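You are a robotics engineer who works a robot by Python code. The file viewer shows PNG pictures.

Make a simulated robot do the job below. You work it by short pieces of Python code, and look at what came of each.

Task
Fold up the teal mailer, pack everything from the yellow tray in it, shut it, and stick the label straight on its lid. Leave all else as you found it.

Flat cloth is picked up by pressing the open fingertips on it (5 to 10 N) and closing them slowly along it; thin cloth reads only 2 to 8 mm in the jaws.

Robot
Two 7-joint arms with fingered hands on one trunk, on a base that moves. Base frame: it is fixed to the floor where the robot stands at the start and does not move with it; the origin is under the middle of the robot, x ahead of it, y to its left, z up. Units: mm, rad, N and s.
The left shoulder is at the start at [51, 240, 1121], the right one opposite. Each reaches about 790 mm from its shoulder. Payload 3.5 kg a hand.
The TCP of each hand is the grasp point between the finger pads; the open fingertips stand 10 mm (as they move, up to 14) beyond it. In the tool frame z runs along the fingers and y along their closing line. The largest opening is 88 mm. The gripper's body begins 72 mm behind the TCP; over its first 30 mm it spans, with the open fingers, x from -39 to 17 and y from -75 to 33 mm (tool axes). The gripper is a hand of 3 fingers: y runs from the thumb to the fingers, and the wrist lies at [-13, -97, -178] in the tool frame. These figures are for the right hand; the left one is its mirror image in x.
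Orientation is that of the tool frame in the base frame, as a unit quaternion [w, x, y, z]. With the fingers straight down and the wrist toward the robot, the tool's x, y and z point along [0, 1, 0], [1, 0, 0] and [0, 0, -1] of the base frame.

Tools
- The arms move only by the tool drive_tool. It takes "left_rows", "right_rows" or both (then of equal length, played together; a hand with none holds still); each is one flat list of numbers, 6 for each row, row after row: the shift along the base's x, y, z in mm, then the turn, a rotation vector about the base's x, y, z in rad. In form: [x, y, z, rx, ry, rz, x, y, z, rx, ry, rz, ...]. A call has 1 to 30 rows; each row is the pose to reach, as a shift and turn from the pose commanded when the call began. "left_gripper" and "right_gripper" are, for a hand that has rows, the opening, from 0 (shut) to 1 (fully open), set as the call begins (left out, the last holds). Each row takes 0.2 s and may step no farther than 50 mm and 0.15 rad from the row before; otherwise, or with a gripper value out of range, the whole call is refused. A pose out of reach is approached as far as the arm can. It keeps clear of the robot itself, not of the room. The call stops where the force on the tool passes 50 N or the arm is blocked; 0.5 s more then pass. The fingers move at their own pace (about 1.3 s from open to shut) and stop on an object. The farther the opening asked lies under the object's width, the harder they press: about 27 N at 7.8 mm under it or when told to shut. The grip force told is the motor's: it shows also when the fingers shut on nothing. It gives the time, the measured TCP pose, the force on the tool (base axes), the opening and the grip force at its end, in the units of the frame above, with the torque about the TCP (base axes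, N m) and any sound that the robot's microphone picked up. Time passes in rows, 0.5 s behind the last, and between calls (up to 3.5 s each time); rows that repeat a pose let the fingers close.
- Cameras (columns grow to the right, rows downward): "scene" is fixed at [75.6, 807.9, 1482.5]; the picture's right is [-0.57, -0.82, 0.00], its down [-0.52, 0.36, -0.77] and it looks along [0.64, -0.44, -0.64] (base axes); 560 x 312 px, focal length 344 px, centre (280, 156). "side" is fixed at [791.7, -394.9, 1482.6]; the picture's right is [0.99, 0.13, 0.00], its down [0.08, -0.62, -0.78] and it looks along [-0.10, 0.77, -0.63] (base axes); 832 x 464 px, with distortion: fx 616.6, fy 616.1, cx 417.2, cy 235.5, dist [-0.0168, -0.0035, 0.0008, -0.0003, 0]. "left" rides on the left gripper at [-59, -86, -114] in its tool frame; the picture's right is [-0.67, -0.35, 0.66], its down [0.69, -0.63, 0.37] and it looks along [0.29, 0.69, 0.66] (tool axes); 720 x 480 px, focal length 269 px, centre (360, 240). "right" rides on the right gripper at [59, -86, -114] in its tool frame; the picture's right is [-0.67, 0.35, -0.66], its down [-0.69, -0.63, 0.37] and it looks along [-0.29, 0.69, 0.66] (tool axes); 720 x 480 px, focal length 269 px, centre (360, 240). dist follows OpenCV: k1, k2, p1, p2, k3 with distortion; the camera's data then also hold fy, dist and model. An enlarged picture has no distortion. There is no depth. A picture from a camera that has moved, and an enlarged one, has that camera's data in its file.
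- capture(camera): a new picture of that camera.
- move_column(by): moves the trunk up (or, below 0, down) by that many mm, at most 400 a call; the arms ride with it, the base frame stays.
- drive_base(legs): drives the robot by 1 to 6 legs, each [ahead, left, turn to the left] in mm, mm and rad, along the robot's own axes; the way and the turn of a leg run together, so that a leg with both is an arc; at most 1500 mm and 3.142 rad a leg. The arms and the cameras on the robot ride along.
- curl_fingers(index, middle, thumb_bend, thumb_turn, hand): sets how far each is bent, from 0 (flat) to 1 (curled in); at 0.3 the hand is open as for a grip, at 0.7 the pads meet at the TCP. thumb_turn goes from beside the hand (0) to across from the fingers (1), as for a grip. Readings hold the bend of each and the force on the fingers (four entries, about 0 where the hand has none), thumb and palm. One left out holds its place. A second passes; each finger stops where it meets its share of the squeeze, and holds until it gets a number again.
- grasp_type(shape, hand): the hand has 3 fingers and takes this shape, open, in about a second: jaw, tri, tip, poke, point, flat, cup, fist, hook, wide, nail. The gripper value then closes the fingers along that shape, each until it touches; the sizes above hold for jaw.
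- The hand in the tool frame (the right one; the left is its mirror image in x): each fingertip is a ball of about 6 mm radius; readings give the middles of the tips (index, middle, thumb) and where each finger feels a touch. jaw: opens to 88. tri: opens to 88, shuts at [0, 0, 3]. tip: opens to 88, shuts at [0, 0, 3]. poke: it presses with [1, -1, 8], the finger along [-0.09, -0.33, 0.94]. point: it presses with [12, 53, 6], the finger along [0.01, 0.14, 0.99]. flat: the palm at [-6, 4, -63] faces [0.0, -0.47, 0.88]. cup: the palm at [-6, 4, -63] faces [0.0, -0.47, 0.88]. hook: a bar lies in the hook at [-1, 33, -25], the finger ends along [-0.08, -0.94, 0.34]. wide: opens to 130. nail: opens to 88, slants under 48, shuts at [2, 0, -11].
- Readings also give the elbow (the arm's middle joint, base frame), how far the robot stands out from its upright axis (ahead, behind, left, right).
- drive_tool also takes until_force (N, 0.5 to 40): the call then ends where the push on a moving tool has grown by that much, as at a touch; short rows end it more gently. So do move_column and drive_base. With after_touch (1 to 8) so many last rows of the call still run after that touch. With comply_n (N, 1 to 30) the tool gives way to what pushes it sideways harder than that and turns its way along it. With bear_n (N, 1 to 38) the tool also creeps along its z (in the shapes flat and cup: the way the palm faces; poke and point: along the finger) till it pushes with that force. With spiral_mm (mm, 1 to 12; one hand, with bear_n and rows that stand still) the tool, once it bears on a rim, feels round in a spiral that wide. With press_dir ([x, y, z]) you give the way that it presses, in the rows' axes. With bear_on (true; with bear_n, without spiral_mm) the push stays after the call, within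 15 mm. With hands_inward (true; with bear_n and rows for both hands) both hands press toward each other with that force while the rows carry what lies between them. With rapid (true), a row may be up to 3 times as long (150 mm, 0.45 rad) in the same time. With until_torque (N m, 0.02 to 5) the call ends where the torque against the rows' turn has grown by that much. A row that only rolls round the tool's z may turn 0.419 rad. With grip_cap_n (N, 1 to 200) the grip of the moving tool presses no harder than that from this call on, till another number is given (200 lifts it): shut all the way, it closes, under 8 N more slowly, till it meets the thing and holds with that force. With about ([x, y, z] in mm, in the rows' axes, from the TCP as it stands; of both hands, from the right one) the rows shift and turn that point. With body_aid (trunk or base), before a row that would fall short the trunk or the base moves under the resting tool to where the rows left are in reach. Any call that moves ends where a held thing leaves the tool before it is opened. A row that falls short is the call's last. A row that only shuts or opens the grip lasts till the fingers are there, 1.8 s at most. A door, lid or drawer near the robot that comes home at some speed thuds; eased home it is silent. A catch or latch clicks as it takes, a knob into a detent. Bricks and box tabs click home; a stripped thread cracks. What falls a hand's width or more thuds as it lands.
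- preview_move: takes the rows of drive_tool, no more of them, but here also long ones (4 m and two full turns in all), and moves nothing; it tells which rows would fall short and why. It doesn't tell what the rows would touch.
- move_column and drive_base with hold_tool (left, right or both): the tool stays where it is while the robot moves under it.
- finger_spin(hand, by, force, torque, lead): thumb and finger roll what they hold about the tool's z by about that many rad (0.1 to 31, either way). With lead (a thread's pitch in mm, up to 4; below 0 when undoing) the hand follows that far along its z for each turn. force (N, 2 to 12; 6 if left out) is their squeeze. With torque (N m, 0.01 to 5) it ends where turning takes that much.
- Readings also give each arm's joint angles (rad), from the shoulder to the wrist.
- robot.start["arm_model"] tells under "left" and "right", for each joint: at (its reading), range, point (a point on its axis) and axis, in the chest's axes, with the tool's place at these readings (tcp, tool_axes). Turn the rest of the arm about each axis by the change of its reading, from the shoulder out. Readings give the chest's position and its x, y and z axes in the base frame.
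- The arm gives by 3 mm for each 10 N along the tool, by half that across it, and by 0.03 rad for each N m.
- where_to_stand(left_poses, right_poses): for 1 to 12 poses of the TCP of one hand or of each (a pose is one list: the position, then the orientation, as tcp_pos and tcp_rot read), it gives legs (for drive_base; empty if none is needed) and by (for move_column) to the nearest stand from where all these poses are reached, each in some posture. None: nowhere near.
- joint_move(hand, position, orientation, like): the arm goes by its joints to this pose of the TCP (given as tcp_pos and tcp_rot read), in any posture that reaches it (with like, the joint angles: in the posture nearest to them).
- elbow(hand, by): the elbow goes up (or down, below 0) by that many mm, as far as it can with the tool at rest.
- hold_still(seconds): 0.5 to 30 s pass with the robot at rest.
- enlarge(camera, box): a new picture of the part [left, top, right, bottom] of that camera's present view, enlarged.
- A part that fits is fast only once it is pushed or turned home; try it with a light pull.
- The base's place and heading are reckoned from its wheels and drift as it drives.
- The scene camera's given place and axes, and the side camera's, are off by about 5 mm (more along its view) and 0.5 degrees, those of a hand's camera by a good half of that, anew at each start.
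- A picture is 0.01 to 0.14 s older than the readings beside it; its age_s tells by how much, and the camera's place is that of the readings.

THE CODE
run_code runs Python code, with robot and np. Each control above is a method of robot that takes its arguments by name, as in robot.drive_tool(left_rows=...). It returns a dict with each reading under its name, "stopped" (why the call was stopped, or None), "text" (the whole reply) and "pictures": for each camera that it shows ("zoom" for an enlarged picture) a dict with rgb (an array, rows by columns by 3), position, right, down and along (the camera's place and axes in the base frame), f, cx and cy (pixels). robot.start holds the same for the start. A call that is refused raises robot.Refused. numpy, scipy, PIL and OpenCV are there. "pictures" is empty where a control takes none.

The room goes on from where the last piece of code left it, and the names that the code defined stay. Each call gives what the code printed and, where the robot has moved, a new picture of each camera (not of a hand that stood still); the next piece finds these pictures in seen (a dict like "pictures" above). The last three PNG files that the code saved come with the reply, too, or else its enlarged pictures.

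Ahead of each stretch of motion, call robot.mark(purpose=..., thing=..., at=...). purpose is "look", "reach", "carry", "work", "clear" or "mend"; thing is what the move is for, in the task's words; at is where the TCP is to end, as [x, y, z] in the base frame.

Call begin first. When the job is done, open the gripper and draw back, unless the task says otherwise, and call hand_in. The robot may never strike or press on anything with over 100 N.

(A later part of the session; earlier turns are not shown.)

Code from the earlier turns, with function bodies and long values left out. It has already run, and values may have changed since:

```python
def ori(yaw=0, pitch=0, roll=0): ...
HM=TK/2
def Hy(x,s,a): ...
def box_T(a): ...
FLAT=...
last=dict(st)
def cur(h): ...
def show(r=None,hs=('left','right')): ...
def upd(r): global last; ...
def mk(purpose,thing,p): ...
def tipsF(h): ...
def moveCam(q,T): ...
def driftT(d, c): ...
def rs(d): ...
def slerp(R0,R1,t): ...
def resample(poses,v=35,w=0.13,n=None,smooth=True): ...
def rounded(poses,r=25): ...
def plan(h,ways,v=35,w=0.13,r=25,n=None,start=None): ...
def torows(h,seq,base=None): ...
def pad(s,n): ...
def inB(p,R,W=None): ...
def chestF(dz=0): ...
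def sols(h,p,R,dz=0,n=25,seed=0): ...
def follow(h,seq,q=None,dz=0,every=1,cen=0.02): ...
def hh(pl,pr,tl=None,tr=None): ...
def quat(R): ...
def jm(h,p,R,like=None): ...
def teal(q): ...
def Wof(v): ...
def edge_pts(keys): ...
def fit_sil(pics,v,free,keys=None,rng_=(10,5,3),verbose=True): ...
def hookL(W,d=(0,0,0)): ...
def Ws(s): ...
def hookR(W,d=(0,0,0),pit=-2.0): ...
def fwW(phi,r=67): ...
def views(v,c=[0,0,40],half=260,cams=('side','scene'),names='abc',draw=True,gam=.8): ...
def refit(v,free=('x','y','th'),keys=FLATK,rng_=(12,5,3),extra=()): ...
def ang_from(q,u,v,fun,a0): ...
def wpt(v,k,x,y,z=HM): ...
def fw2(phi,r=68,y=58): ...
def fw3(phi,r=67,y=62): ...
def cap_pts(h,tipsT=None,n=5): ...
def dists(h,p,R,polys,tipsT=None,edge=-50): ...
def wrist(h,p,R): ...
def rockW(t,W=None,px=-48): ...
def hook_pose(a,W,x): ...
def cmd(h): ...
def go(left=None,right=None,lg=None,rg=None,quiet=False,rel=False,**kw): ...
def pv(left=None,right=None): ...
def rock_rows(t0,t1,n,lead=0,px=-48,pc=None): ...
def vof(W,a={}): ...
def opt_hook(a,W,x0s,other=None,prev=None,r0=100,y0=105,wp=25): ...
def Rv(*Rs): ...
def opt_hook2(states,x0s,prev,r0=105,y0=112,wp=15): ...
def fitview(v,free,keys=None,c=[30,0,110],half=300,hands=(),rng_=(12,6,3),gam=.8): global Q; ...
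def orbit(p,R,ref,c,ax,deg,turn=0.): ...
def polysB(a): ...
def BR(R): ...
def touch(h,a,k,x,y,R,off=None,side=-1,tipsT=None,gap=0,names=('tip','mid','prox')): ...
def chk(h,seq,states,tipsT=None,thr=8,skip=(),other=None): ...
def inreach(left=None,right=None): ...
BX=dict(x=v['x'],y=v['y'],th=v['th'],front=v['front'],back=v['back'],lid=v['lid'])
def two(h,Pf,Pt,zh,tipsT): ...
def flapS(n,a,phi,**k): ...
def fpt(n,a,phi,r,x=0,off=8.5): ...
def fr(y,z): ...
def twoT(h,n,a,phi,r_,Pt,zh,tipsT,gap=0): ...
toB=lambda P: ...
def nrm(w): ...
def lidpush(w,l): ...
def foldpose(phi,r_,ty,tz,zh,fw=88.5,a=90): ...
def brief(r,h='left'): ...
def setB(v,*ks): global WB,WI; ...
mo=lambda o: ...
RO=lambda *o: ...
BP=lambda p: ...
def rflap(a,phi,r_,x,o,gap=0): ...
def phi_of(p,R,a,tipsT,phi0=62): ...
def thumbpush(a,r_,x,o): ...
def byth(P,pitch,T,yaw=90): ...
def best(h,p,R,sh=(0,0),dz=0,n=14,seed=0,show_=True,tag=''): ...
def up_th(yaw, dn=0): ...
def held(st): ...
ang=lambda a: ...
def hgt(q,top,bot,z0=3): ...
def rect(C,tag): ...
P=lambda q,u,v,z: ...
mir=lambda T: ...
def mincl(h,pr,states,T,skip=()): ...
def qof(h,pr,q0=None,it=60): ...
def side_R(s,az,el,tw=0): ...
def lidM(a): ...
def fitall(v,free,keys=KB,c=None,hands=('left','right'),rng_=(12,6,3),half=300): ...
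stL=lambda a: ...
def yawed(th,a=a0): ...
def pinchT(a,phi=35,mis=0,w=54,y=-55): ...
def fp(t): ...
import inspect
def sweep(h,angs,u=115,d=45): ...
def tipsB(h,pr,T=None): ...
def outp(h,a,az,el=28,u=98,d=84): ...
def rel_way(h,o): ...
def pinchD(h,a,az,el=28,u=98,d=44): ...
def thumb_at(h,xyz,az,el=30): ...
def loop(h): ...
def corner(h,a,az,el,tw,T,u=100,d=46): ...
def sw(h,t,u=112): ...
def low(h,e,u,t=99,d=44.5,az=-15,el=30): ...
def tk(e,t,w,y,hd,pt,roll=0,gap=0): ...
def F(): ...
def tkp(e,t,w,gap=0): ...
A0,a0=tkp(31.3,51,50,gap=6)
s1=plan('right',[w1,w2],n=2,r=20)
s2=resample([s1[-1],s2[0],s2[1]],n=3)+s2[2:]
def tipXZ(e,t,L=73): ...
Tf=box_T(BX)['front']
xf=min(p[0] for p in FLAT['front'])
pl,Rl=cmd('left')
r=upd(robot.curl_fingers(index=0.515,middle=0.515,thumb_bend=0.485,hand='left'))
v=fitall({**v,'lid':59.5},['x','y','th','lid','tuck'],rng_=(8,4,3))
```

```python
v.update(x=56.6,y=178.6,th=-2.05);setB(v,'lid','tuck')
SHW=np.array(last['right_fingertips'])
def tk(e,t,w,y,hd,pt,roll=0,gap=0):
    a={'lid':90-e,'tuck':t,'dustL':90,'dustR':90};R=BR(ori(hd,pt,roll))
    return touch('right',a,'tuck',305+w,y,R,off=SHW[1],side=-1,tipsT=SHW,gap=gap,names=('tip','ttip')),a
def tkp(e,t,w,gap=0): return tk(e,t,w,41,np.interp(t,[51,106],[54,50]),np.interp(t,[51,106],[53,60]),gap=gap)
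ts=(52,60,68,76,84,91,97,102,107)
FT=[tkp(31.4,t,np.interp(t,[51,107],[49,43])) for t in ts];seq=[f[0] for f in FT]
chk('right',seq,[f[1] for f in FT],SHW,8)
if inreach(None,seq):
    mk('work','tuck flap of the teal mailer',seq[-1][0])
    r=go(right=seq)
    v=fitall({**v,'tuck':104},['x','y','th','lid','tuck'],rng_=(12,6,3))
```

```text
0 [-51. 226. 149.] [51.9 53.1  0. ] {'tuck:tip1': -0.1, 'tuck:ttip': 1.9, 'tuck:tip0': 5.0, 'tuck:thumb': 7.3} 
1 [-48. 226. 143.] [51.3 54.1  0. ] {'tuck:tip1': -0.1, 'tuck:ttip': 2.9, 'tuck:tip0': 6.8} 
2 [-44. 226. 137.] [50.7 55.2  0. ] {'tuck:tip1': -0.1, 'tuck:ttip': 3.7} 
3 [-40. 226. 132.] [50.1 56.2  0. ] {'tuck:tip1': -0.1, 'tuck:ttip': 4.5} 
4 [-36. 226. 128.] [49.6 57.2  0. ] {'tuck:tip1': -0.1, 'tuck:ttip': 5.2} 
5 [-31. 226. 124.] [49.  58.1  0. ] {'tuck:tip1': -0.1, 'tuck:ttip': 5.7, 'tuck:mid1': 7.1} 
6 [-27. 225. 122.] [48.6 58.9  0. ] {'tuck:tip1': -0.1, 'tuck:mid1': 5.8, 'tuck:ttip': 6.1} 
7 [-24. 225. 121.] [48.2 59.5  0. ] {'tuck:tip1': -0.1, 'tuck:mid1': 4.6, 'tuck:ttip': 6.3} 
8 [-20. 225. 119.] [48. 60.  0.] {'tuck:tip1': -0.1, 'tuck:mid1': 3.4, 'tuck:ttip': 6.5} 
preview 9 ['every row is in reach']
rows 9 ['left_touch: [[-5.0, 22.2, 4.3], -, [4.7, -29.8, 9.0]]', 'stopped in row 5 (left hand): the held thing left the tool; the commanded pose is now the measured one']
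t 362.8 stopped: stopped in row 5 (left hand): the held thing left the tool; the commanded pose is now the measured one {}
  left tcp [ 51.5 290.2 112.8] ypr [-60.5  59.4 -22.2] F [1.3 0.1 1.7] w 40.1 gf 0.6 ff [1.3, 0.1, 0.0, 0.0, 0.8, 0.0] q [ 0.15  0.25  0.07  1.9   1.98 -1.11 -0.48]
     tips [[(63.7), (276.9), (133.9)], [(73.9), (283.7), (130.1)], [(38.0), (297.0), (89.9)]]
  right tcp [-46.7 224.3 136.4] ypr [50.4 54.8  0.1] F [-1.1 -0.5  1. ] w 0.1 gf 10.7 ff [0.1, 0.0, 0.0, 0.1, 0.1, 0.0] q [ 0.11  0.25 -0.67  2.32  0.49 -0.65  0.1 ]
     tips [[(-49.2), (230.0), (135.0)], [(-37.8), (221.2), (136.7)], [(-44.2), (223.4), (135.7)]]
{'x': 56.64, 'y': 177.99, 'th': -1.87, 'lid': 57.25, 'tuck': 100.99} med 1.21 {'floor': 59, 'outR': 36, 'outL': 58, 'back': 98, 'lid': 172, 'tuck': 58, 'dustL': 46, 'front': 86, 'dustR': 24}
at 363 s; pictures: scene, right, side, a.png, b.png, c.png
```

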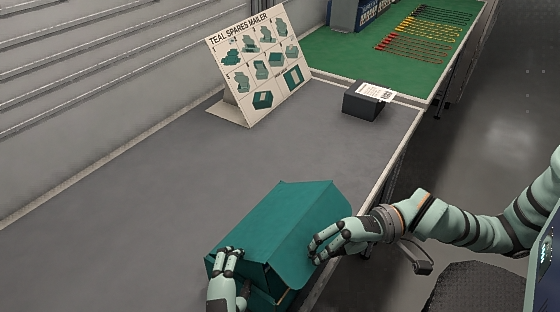

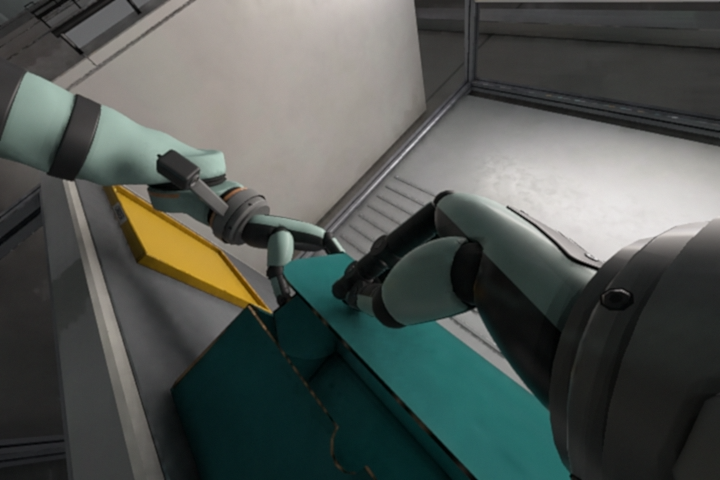

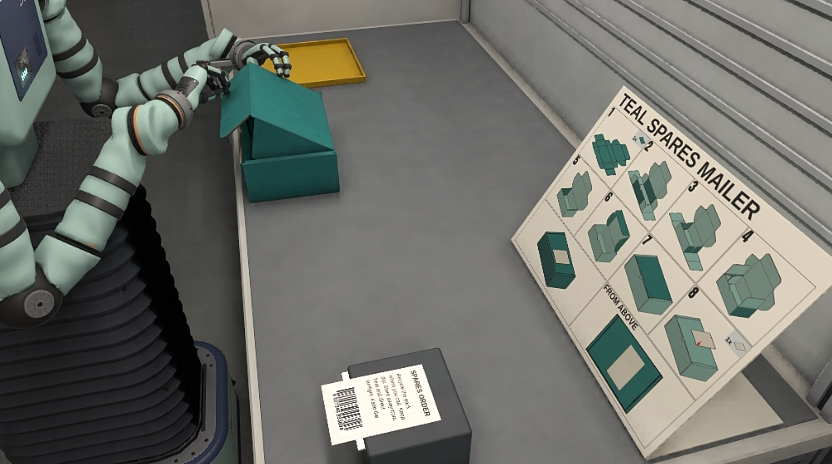

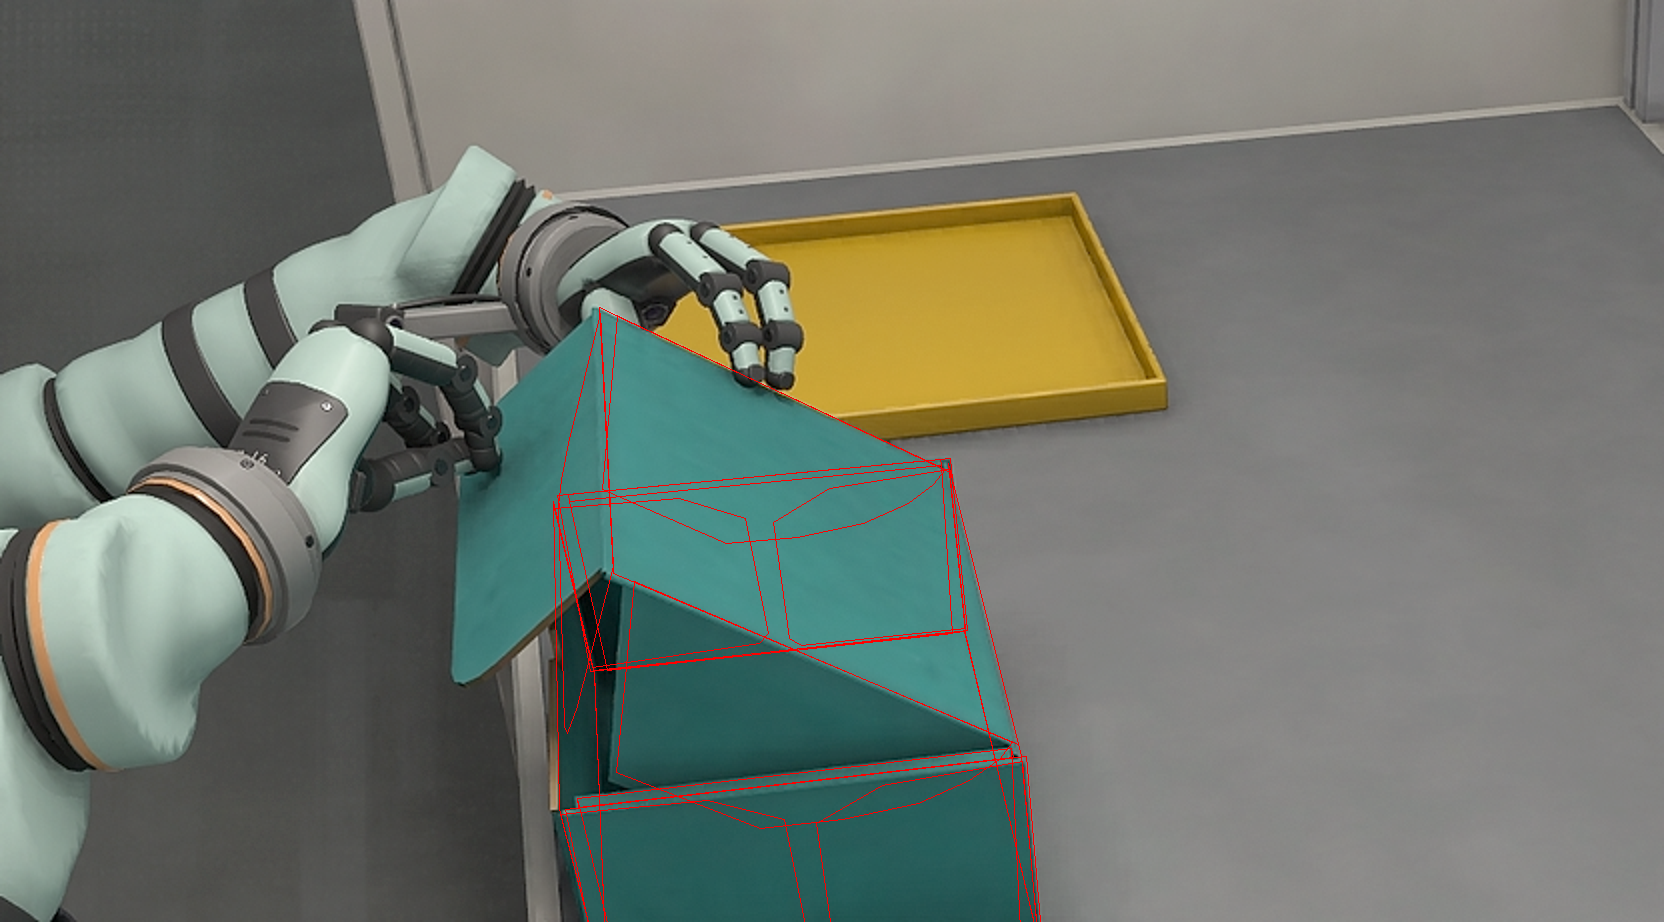

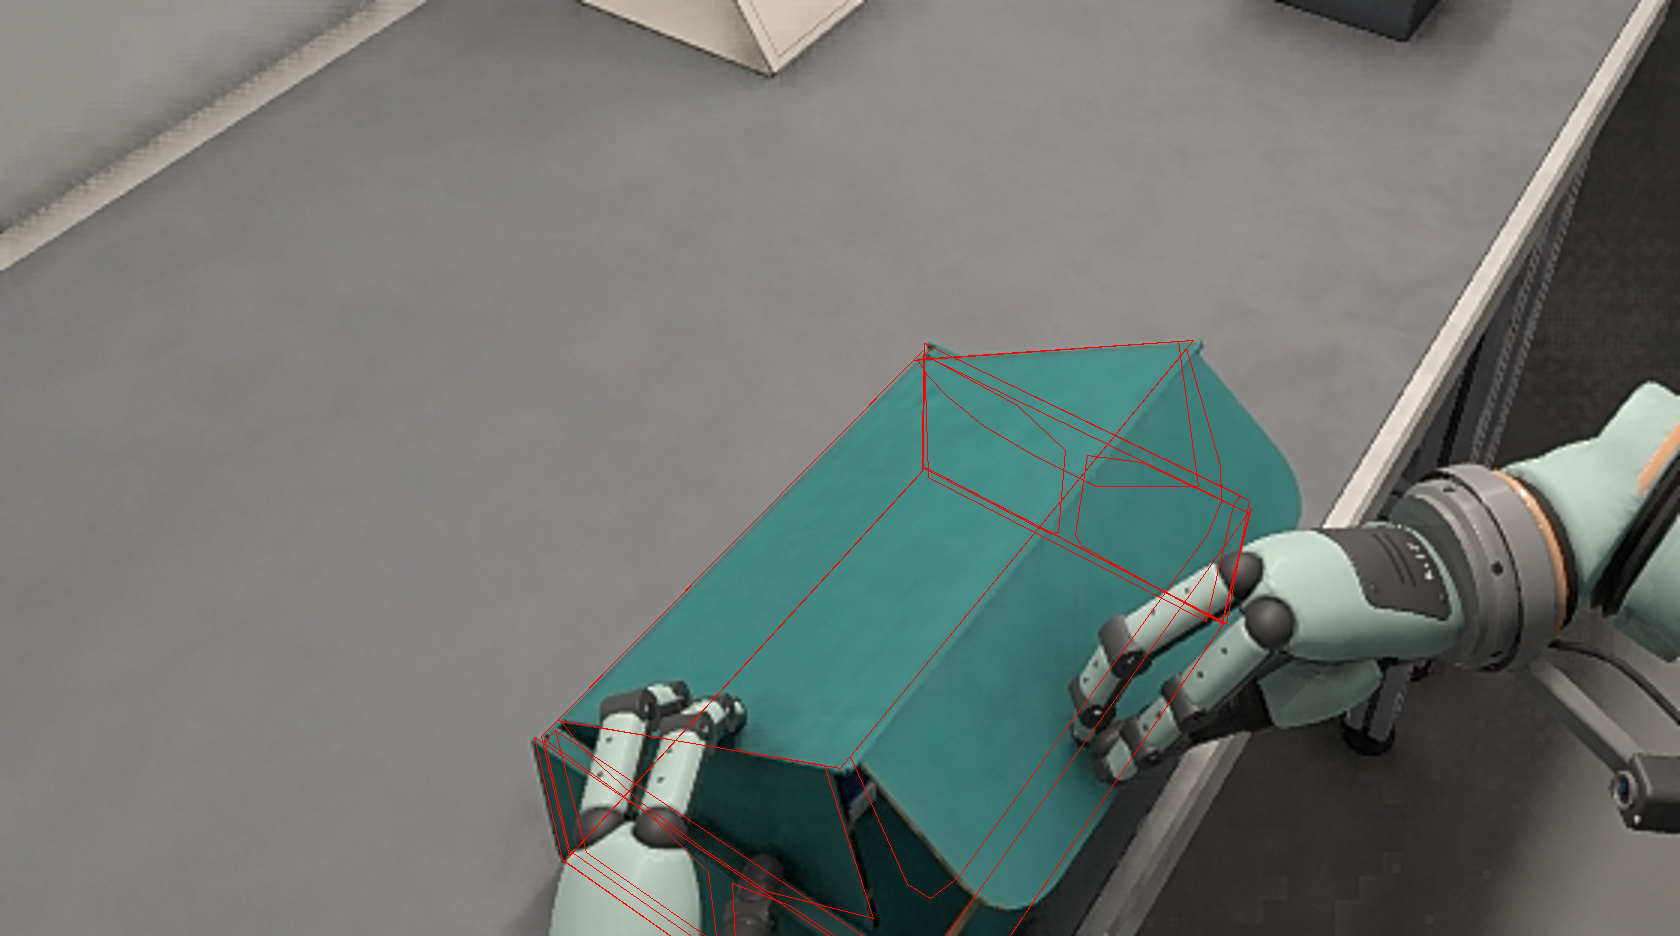

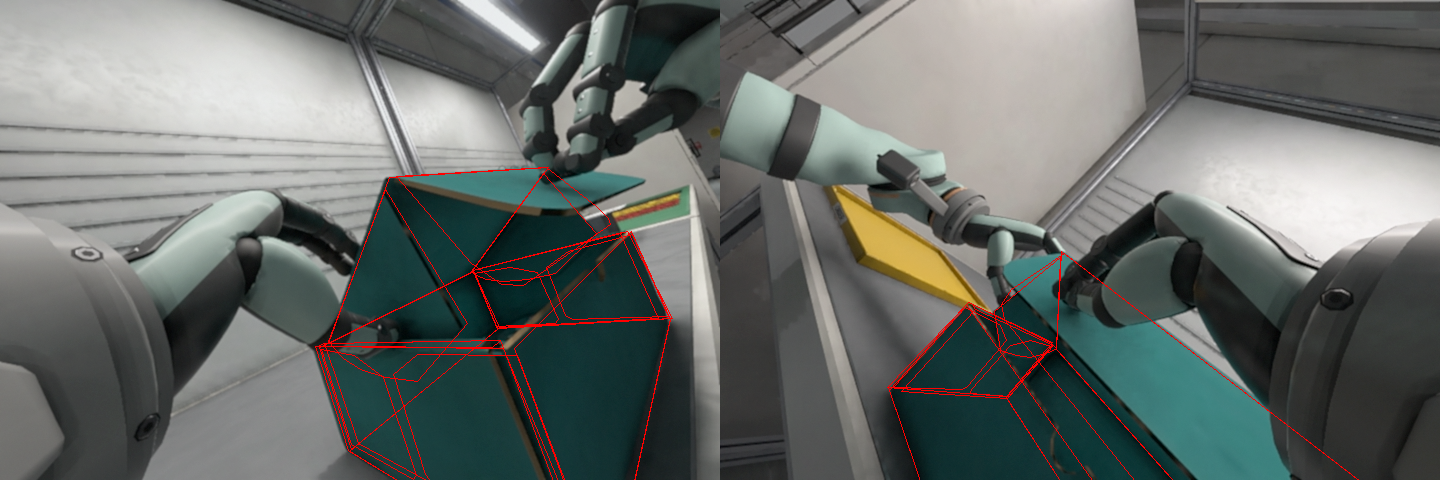

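```python
v=fitall({**v,'tuck':70,'y':178.6,'th':-2.05},['x','y','th','lid','tuck'],rng_=(12,6,3))
setB(v,'lid','tuck');e0=180-90-v['lid']
ts=(76,83,90,96,101,105,108)
FT=[tkp(31.6,t,np.interp(t,[51,107],[49,43])) for t in ts];seq=[f[0] for f in FT]
pl,Rl=cmd('left');print(e0,pl,cur('right')[0],seq[0][0])
if 62<v['tuck']<76 and inreach(None,seq):
    mk('work','tuck flap of the teal mailer',seq[-1][0])
    r=go(left=[(pl+[0,0.3,-1.4],Rl),(pl+[0,0.5,-2.8],Rl)],right=seq)
    v=fitall({**v,'tuck':104,'lid':58.5},['x','y','th','lid','tuck'],rng_=(12,6,3))
```

```text
{'x': 56.54, 'y': 177.9, 'th': -1.86, 'lid': 57.54, 'tuck': 69.71} med 1.08 {'floor': 55, 'outR': 35, 'outL': 58, 'back': 98, 'lid': 171, 'tuck': 145, 'dustL': 43, 'front': 83, 'dustR': 24}
32.46 [ 50.7013 292.0413 110.9588] [-46.7213 224.2532 136.3721] [-40.4105 224.7448 132.7579]
preview 7 ['every row is in reach']
rows 7 ['left_touch: [[-5.2, 22.3, 5.1], -, [4.7, -29.3, 9.5]]']
t 365.4 stopped: None {}
  left tcp [ 51.5 292.2 111.4] ypr [-60.6  59.7 -22.3] F [-0.3  0.2  7.1] w 37.7 gf 3.3 ff [1.4, 0.1, 0.0, 0.0, 5.7, 0.0] q [ 0.16  0.26  0.07  1.9   1.99 -1.11 -0.48]
     tips [[(61.3), (279.0), (132.5)], [(73.8), (285.7), (128.7)], [(38.0), (297.0), (88.5)]]
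  right tcp [-18.5 225.6 120.1] ypr [48.4 60.  -0.3] F [-4.  -0.1  1.8] w 0.1 gf 27.1 ff [0.0, 0.1, 0.0, 0.0, 0.0, 0.0] q [ 0.13  0.26 -0.67  2.17  0.44 -0.37 -0.  ]
     tips [[(-22.3), (229.2), (116.9)], [(-10.1), (221.8), (119.8)], [(-15.9), (225.1), (123.0)]]
{'x': 56.76, 'y': 178.54, 'th': -1.89, 'lid': 58.5, 'tuck': 100.93} med 1.14 {'floor': 48, 'outR': 42, 'outL': 67, 'back': 103, 'lid': 158, 'tuck': 91, 'dustL': 51, 'front': 82, 'dustR': 21}
at 365 s; pictures: scene, right, side, a.png, b.png, c.png
```

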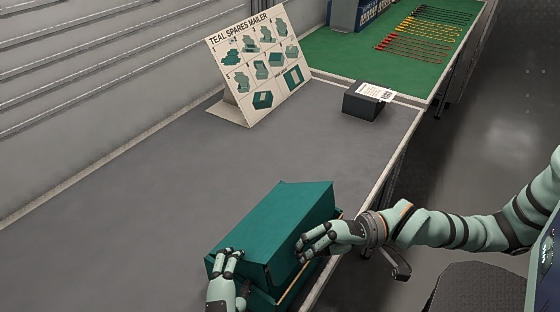

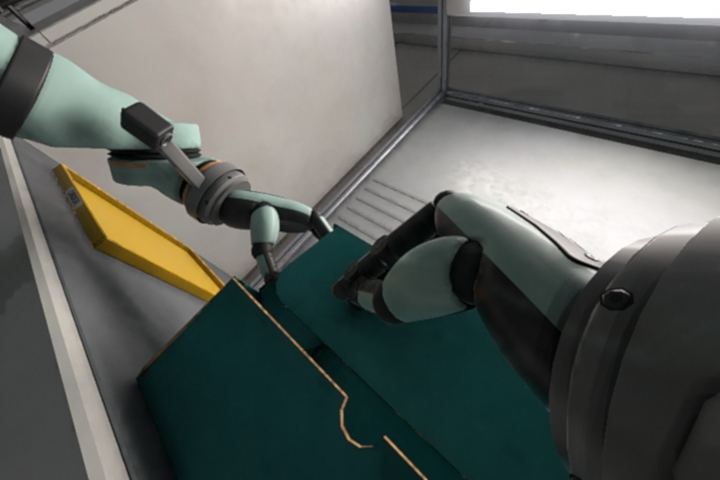

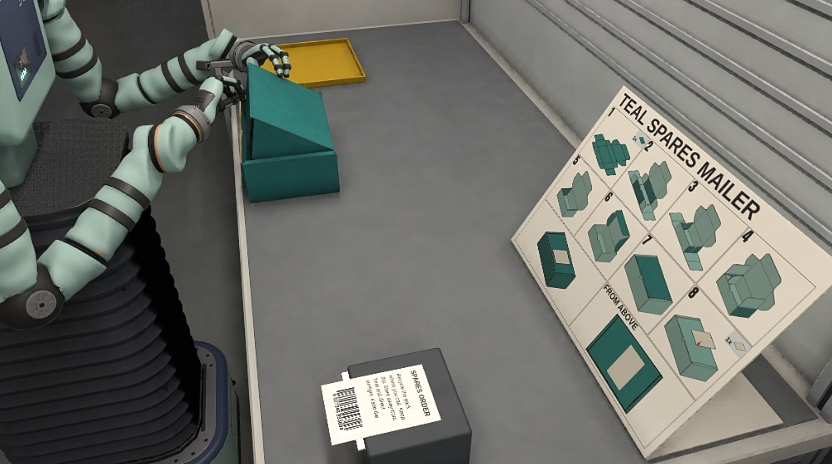

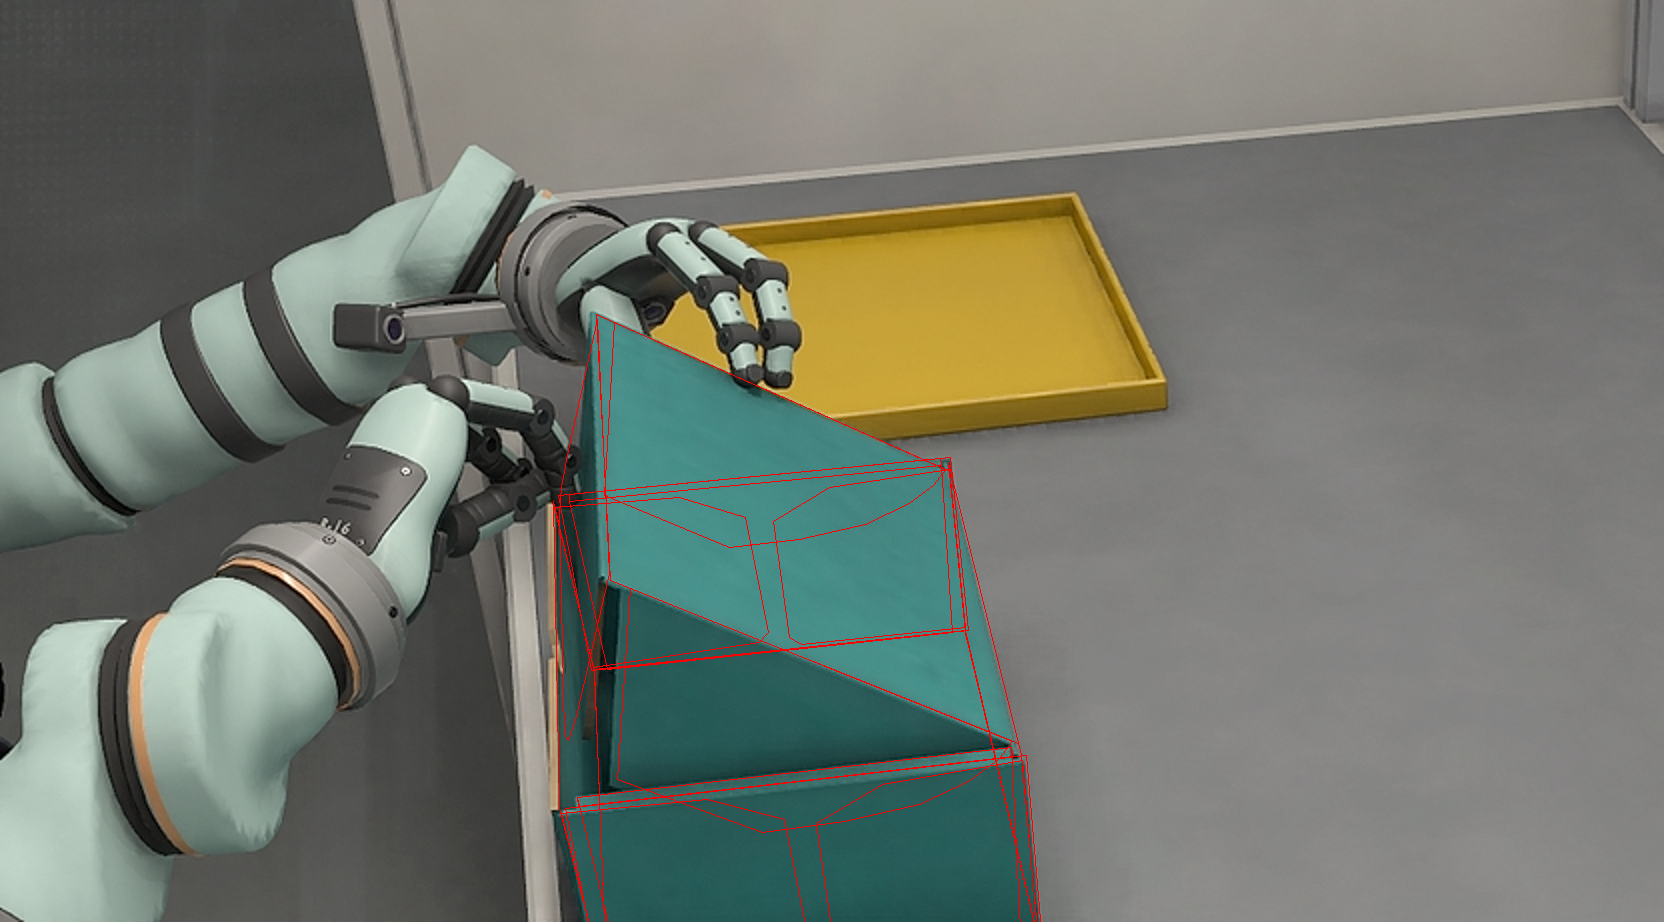

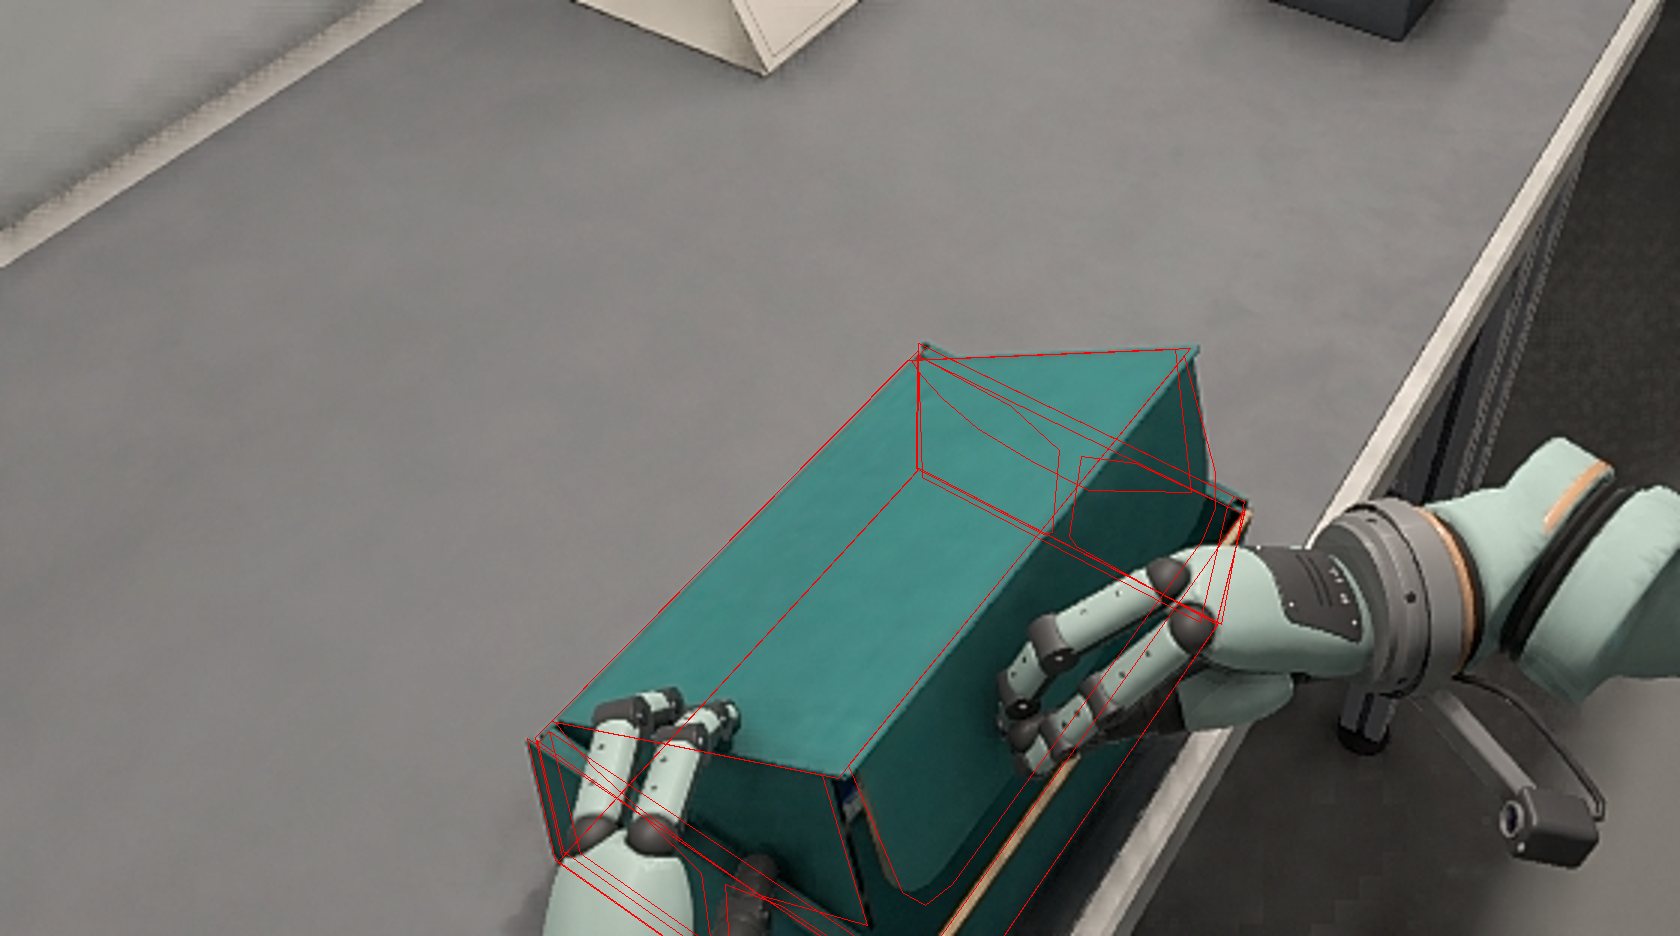

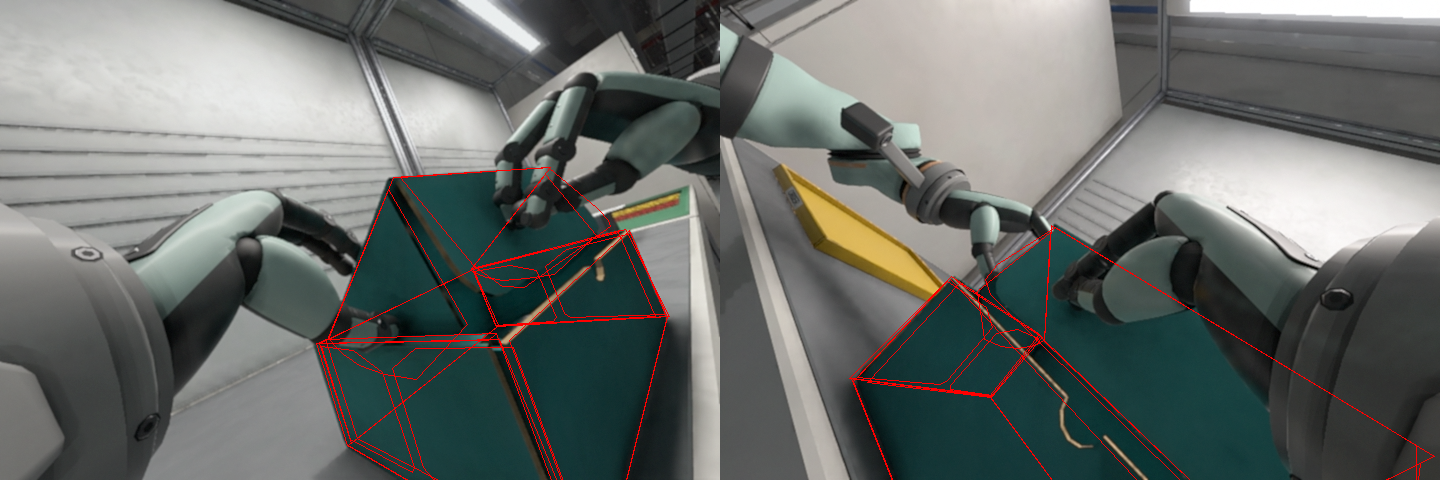

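```python
v=fitall({**v,'tuck':107},['x','y','th','lid','tuck'],rng_=(4,3));setB(v,'lid','tuck')
LTm=np.array(last['left_fingertips']);pl,Rl=cmd('left');th0=pl+Rl@LTm[2]
def idx_e(pr,T):
    "lid elevation at which the lowest fingertip just touches"
    out=[]
    for t in tipsB('left',pr,T)[:2]:
        dx,dz=77-t[0],t[2]-79.4;out.append(np.degrees(np.arctan2(dz,dx)-np.arcsin(7/np.hypot(dx,dz))))
    return min(out)
e_now=idx_e(cur('left'),LTm);print('e by index',e_now,'cmd',idx_e((pl,Rl),LTm),'fit',90-v['lid'])
def rollL(e):
    for az in np.arange(-15,-95,-.25):
        R=lidM({'lid':90-e})[:3,:3]@lidM({'lid':0})[:3,:3].T@BR(side_R(1,az,30,0));pr=(th0-R@LTm[2],R)
        if idx_e(pr,LTm)<=e+idx_e((pl,Rl),LTm)-31.5: return pr,az
es=(30.3,29,27.5,26,24.5,23,21.5);ts=(107.5,107,106.5,105.5,104.5,103,101.5)
RL=[rollL(e) for e in es];sL=[a[0] for a in RL];print([a[1] for a in RL])
FT=[tkp(e,t,43) for e,t in zip(es,ts)];sR=[f[0] for f in FT];sts=[f[1] for f in FT]
chk('left',sL,sts,LTm,6,other=sR[-1]);chk('right',sR,sts,SHW,8,other=sL[-1])
print([np.round(tipXZ(e,t)[0],1).tolist() for e,t in zip(es,ts)])
follow('left',sL,every=3);print(inreach(sL,sR))
```

```text
{'x': 56.65, 'y': 178.37, 'th': -1.87, 'lid': 58.33, 'tuck': 108.82} med 1.13 {'floor': 47, 'outR': 42, 'outL': 68, 'back': 99, 'lid': 162, 'tuck': 76, 'dustL': 52, 'front': 78, 'dustR': 21}
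e by index 30.726754750220206 cmd 29.18161889044671 fit 31.67
[np.float64(-20.75), np.float64(-25.75), np.float64(-30.75), np.float64(-35.0), np.float64(-39.25), np.float64(-43.0), np.float64(-46.5)]
0 [ 50. 290. 109.] [-62.7  57.4 -16.5] {'lid:tip0': -4.4, 'brL:ttip': -3.8, 'outL:ttip': -3.2, 'inL:ttip': -2.4, 'dustL:ttip': -0.7} 
1 [ 49. 287. 108.] [-64.3  54.  -13.3] {'lid:tip0': -4.5, 'brL:ttip': -3.8, 'outL:ttip': -3.2, 'inL:ttip': -2.4, 'dustL:ttip': -0.7} 
2 [ 48. 285. 108.] [-66.   50.7 -10. ] {'lid:tip0': -4.6, 'brL:ttip': -3.8, 'outL:ttip': -3.2, 'inL:ttip': -2.4, 'dustL:ttip': -0.7} 
3 [ 47. 284. 107.] [-67.5  47.9  -7. ] {'lid:tip0': -4.5, 'brL:ttip': -3.8, 'outL:ttip': -3.2, 'inL:ttip': -2.4, 'dustL:ttip': -0.7} 
4 [ 46. 282. 107.] [-69.   44.9  -4.1] {'lid:tip0': -4.7, 'brL:ttip': -3.8, 'outL:ttip': -3.2, 'inL:ttip': -2.4, 'dustL:ttip': -0.7} 
5 [ 45. 280. 106.] [-70.4  42.3  -1.4] {'lid:tip0': -4.7, 'brL:ttip': -3.8, 'outL:ttip': -3.2, 'inL:ttip': -2.4, 'dustL:ttip': -0.7} 
6 [ 44. 279. 105.] [-71.7  39.8   1.1] {'lid:tip0': -4.6, 'brL:ttip': -3.8, 'outL:ttip': -3.2, 'inL:ttip': -2.4, 'dustL:ttip': -0.7} 
0 [-21. 225. 116.] [48.1 60.   0. ] {'tuck:tip1': -0.1, 'tuck:mid1': 3.0, 'tuck:ttip': 6.6} 
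1 [-22. 225. 113.] [48.1 60.   0. ] {'tuck:tip1': -0.1, 'tuck:mid1': 2.8, 'tuck:ttip': 6.6} 
2 [-23. 225. 109.] [48.1 60.   0. ] {'tuck:tip1': -0.1, 'tuck:mid1': 2.5, 'tuck:ttip': 6.6} 
3 [-24. 225. 106.] [48.2 59.9  0. ] {'tuck:tip1': -0.1, 'tuck:mid1': 2.4, 'tuck:ttip': 6.6} 
4 [-26. 225. 102.] [48.2 59.8  0. ] {'tuck:tip1': -0.1, 'tuck:mid1': 2.2, 'tuck:ttip': 6.7} 
5 [-27. 225.  99.] [48.3 59.6  0. ] {'tuck:tip1': -0.1, 'tuck:mid1': 2.2, 'tuck:ttip': 6.7} 
6 [-29. 225.  95.] [48.5 59.4  0. ] {'tuck:tip1': -0.1, 'tuck:mid1': 2.1, 'front:ttip': 6.1, 'front:tip1': 6.7, 'tuck:ttip': 6.7} 
[[-70.0, 84.2], [-70.7, 81.0], [-71.4, 77.3], [-72.5, 73.6], [-73.5, 70.0], [-75.1, 66.4], [-76.6, 62.7]]
   0 [ 0.19  0.27  0.07  1.87  2.01 -1.18 -0.54] m 0.64 err 0 elb [-303.  491.   36.]
   3 [ 0.27  0.38  0.01  1.89  1.97 -1.29 -0.52] m 0.63 err 0 elb [-277.  517.   51.]
   6 [ 0.33  0.48 -0.07  1.92  1.93 -1.32 -0.52] m 0.6 err 0 elb [-257.  541.   68.]
preview 7 ['every row is in reach']
True
at 365 s; pictures: scene, side, a.png, b.png, c.png
```

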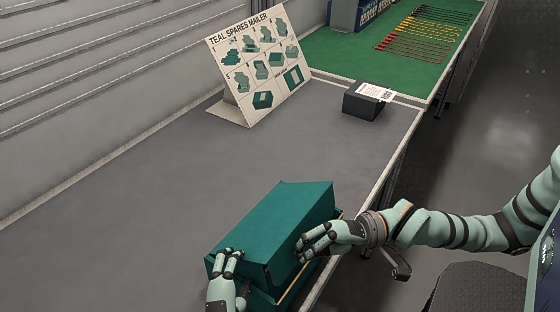

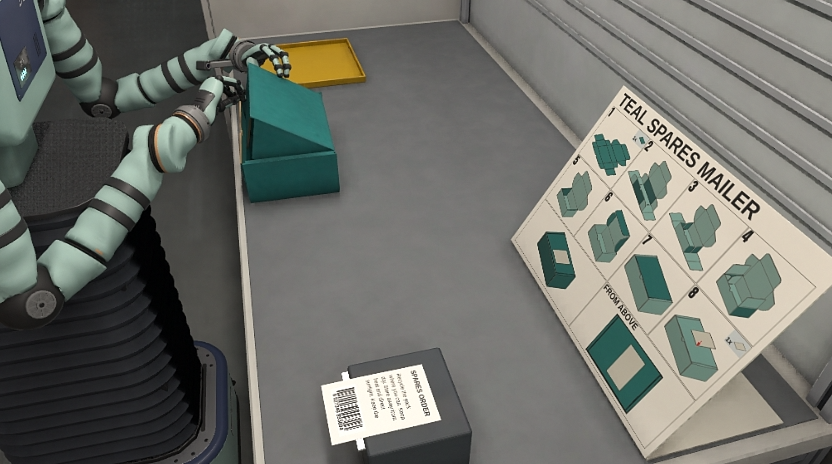

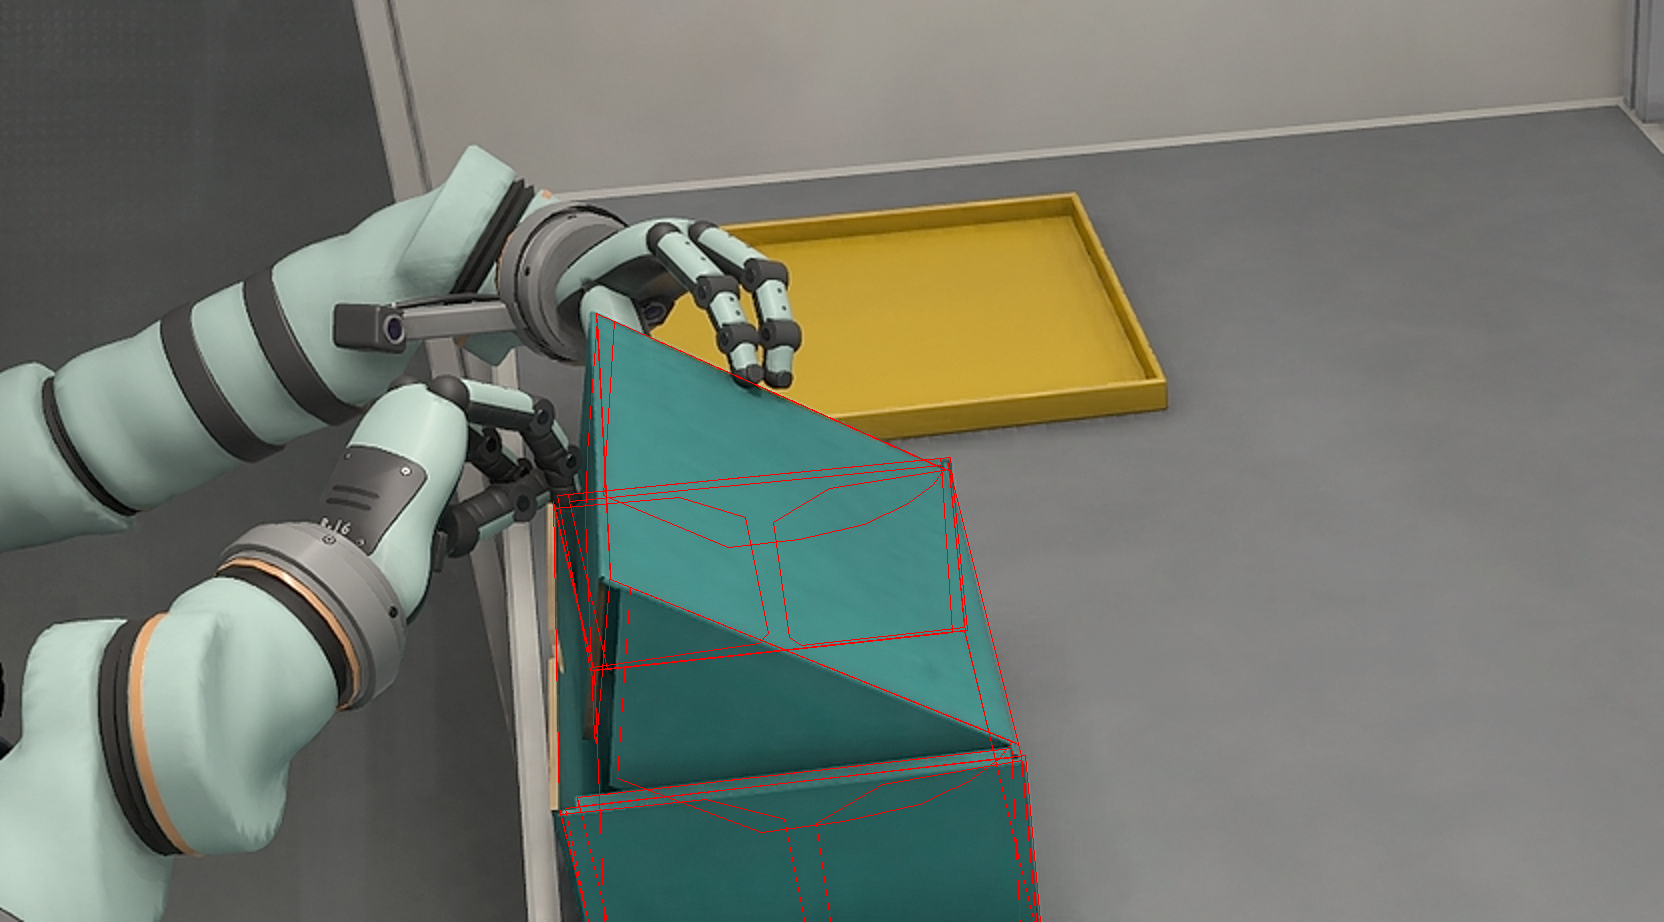

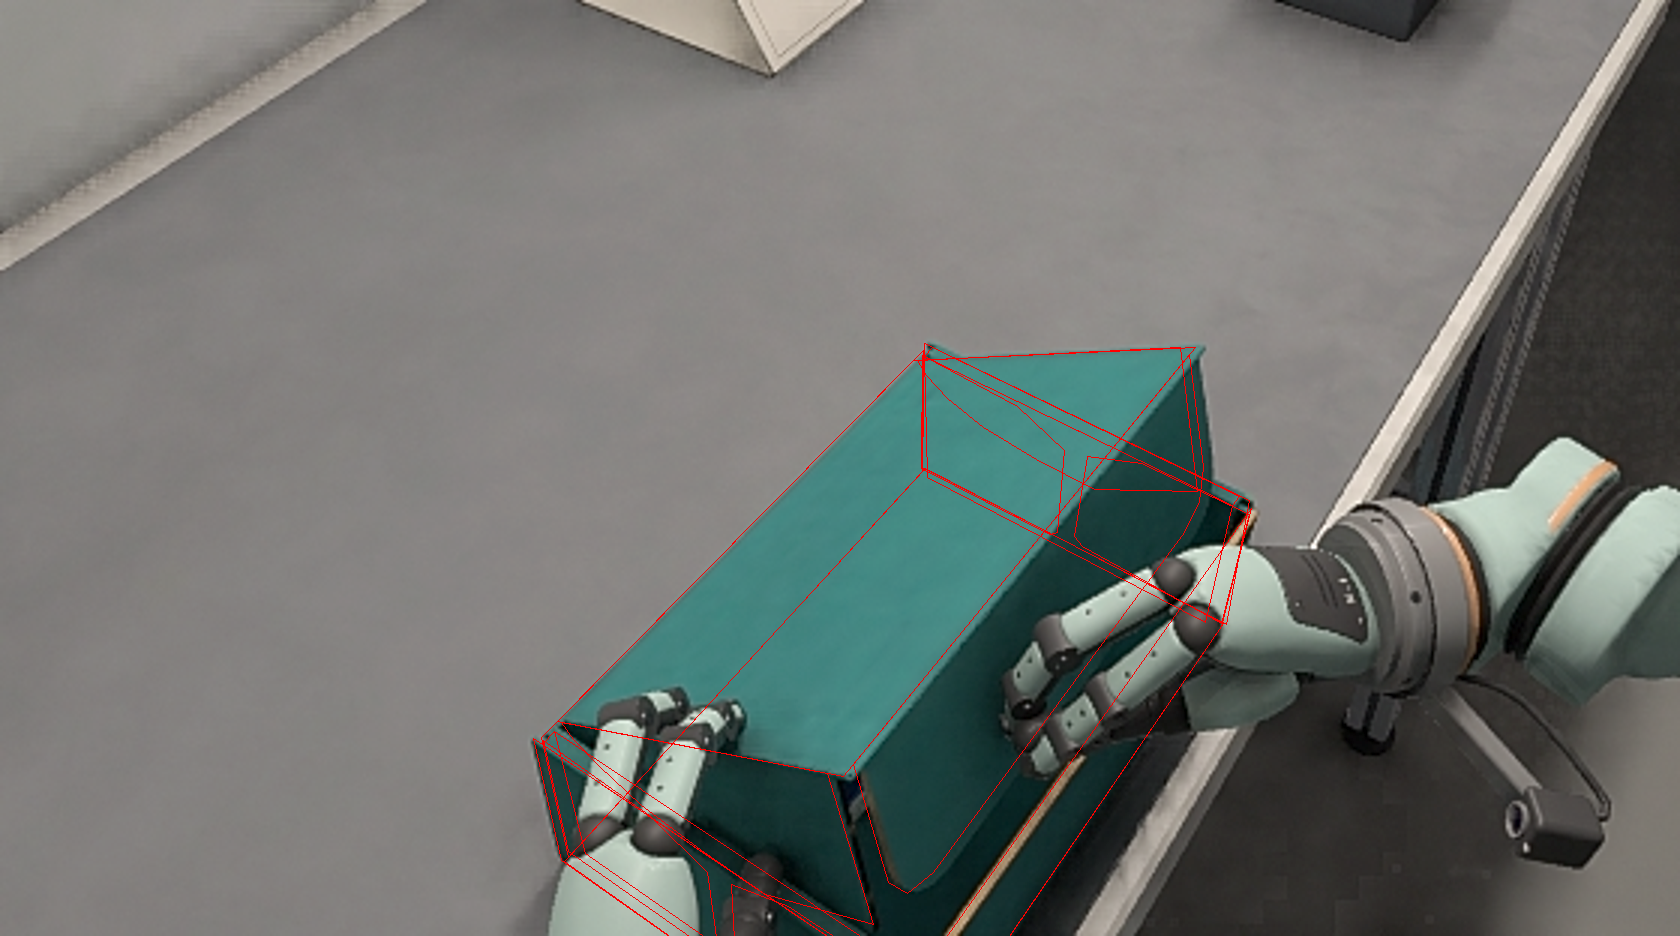

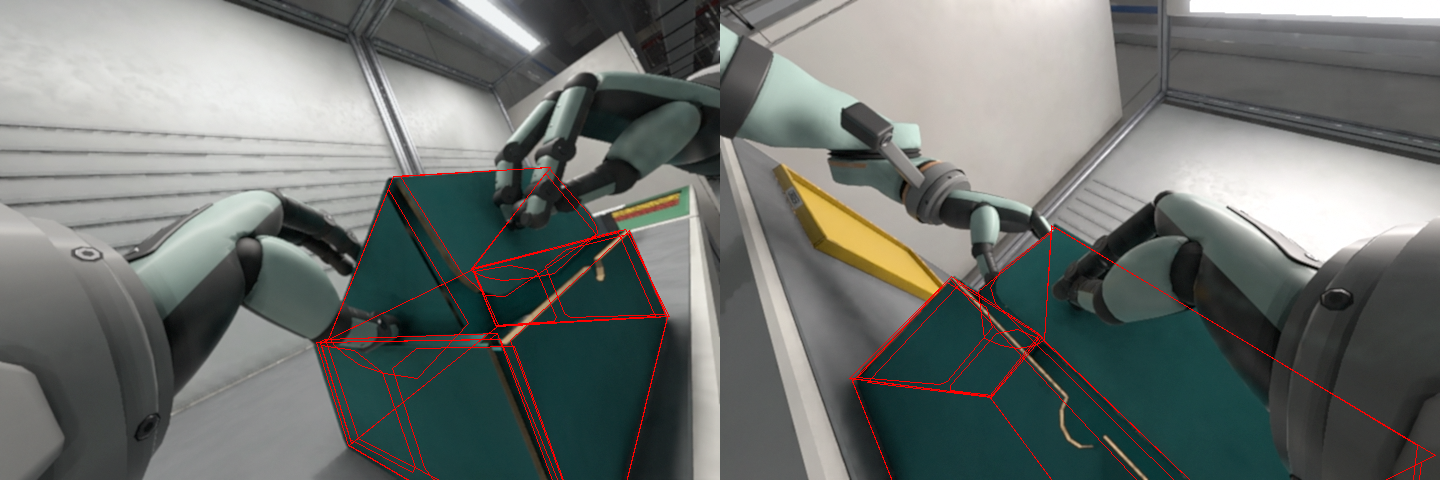

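```python
mk('work','lid of the teal mailer',sR[-1][0])
r=go(left=sL,right=sR)
print(idx_e(cur('left'),np.array(last['left_fingertips'])))
v=fitall({**v,'tuck':102,'lid':68},['x','y','th','lid'],rng_=(8,4,3))
```

```text
rows 7 ['left_touch: [[-6.1, 24.2, 7.4], -, [-2.2, -30.1, 9.6]]', 'stopped in row 7 (left hand): the held thing left the tool; the commanded pose is now the measured one']
t 367.3 stopped: stopped in row 7 (left hand): the held thing left the tool; the commanded pose is now the measured one {}
  left tcp [ 45.  281.5 109.5] ypr [-70.   43.1  -2.4] F [0.3 0.4 8.4] w 38.6 gf 4.4 ff [4.2, 0.0, 0.0, 0.0, 3.9, 0.1] q [ 0.3   0.45 -0.04  1.93  1.94 -1.29 -0.5 ]
     tips [[(49.1), (258.4), (124.4)], [(61.2), (263.8), (125.7)], [(39.2), (298.1), (90.2)]]
  right tcp [-25.4 223.3  99.1] ypr [48.3 60.2 -0.4] F [-0.2 -0.6 -0.7] w 0.1 gf 27.6 ff [0.0, 0.0, 0.1, 0.0, 0.0, 0.0] q [ 0.09  0.29 -0.7   2.14  0.41 -0.29 -0.04]
     tips [[(-30.5), (223.3), (95.5)], [(-19.0), (219.5), (96.9)], [(-24.8), (224.6), (107.1)]]
23.229449191664383
{'x': 59.35, 'y': 176.98, 'th': -1.35, 'lid': 65.7} med 1.19 {'floor': 78, 'outR': 35, 'outL': 84, 'back': 112, 'lid': 155, 'tuck': 72, 'dustL': 33, 'front': 94, 'dustR': 23}
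at 367 s; pictures: scene, right, left, side, a.png, b.png, c.png
```

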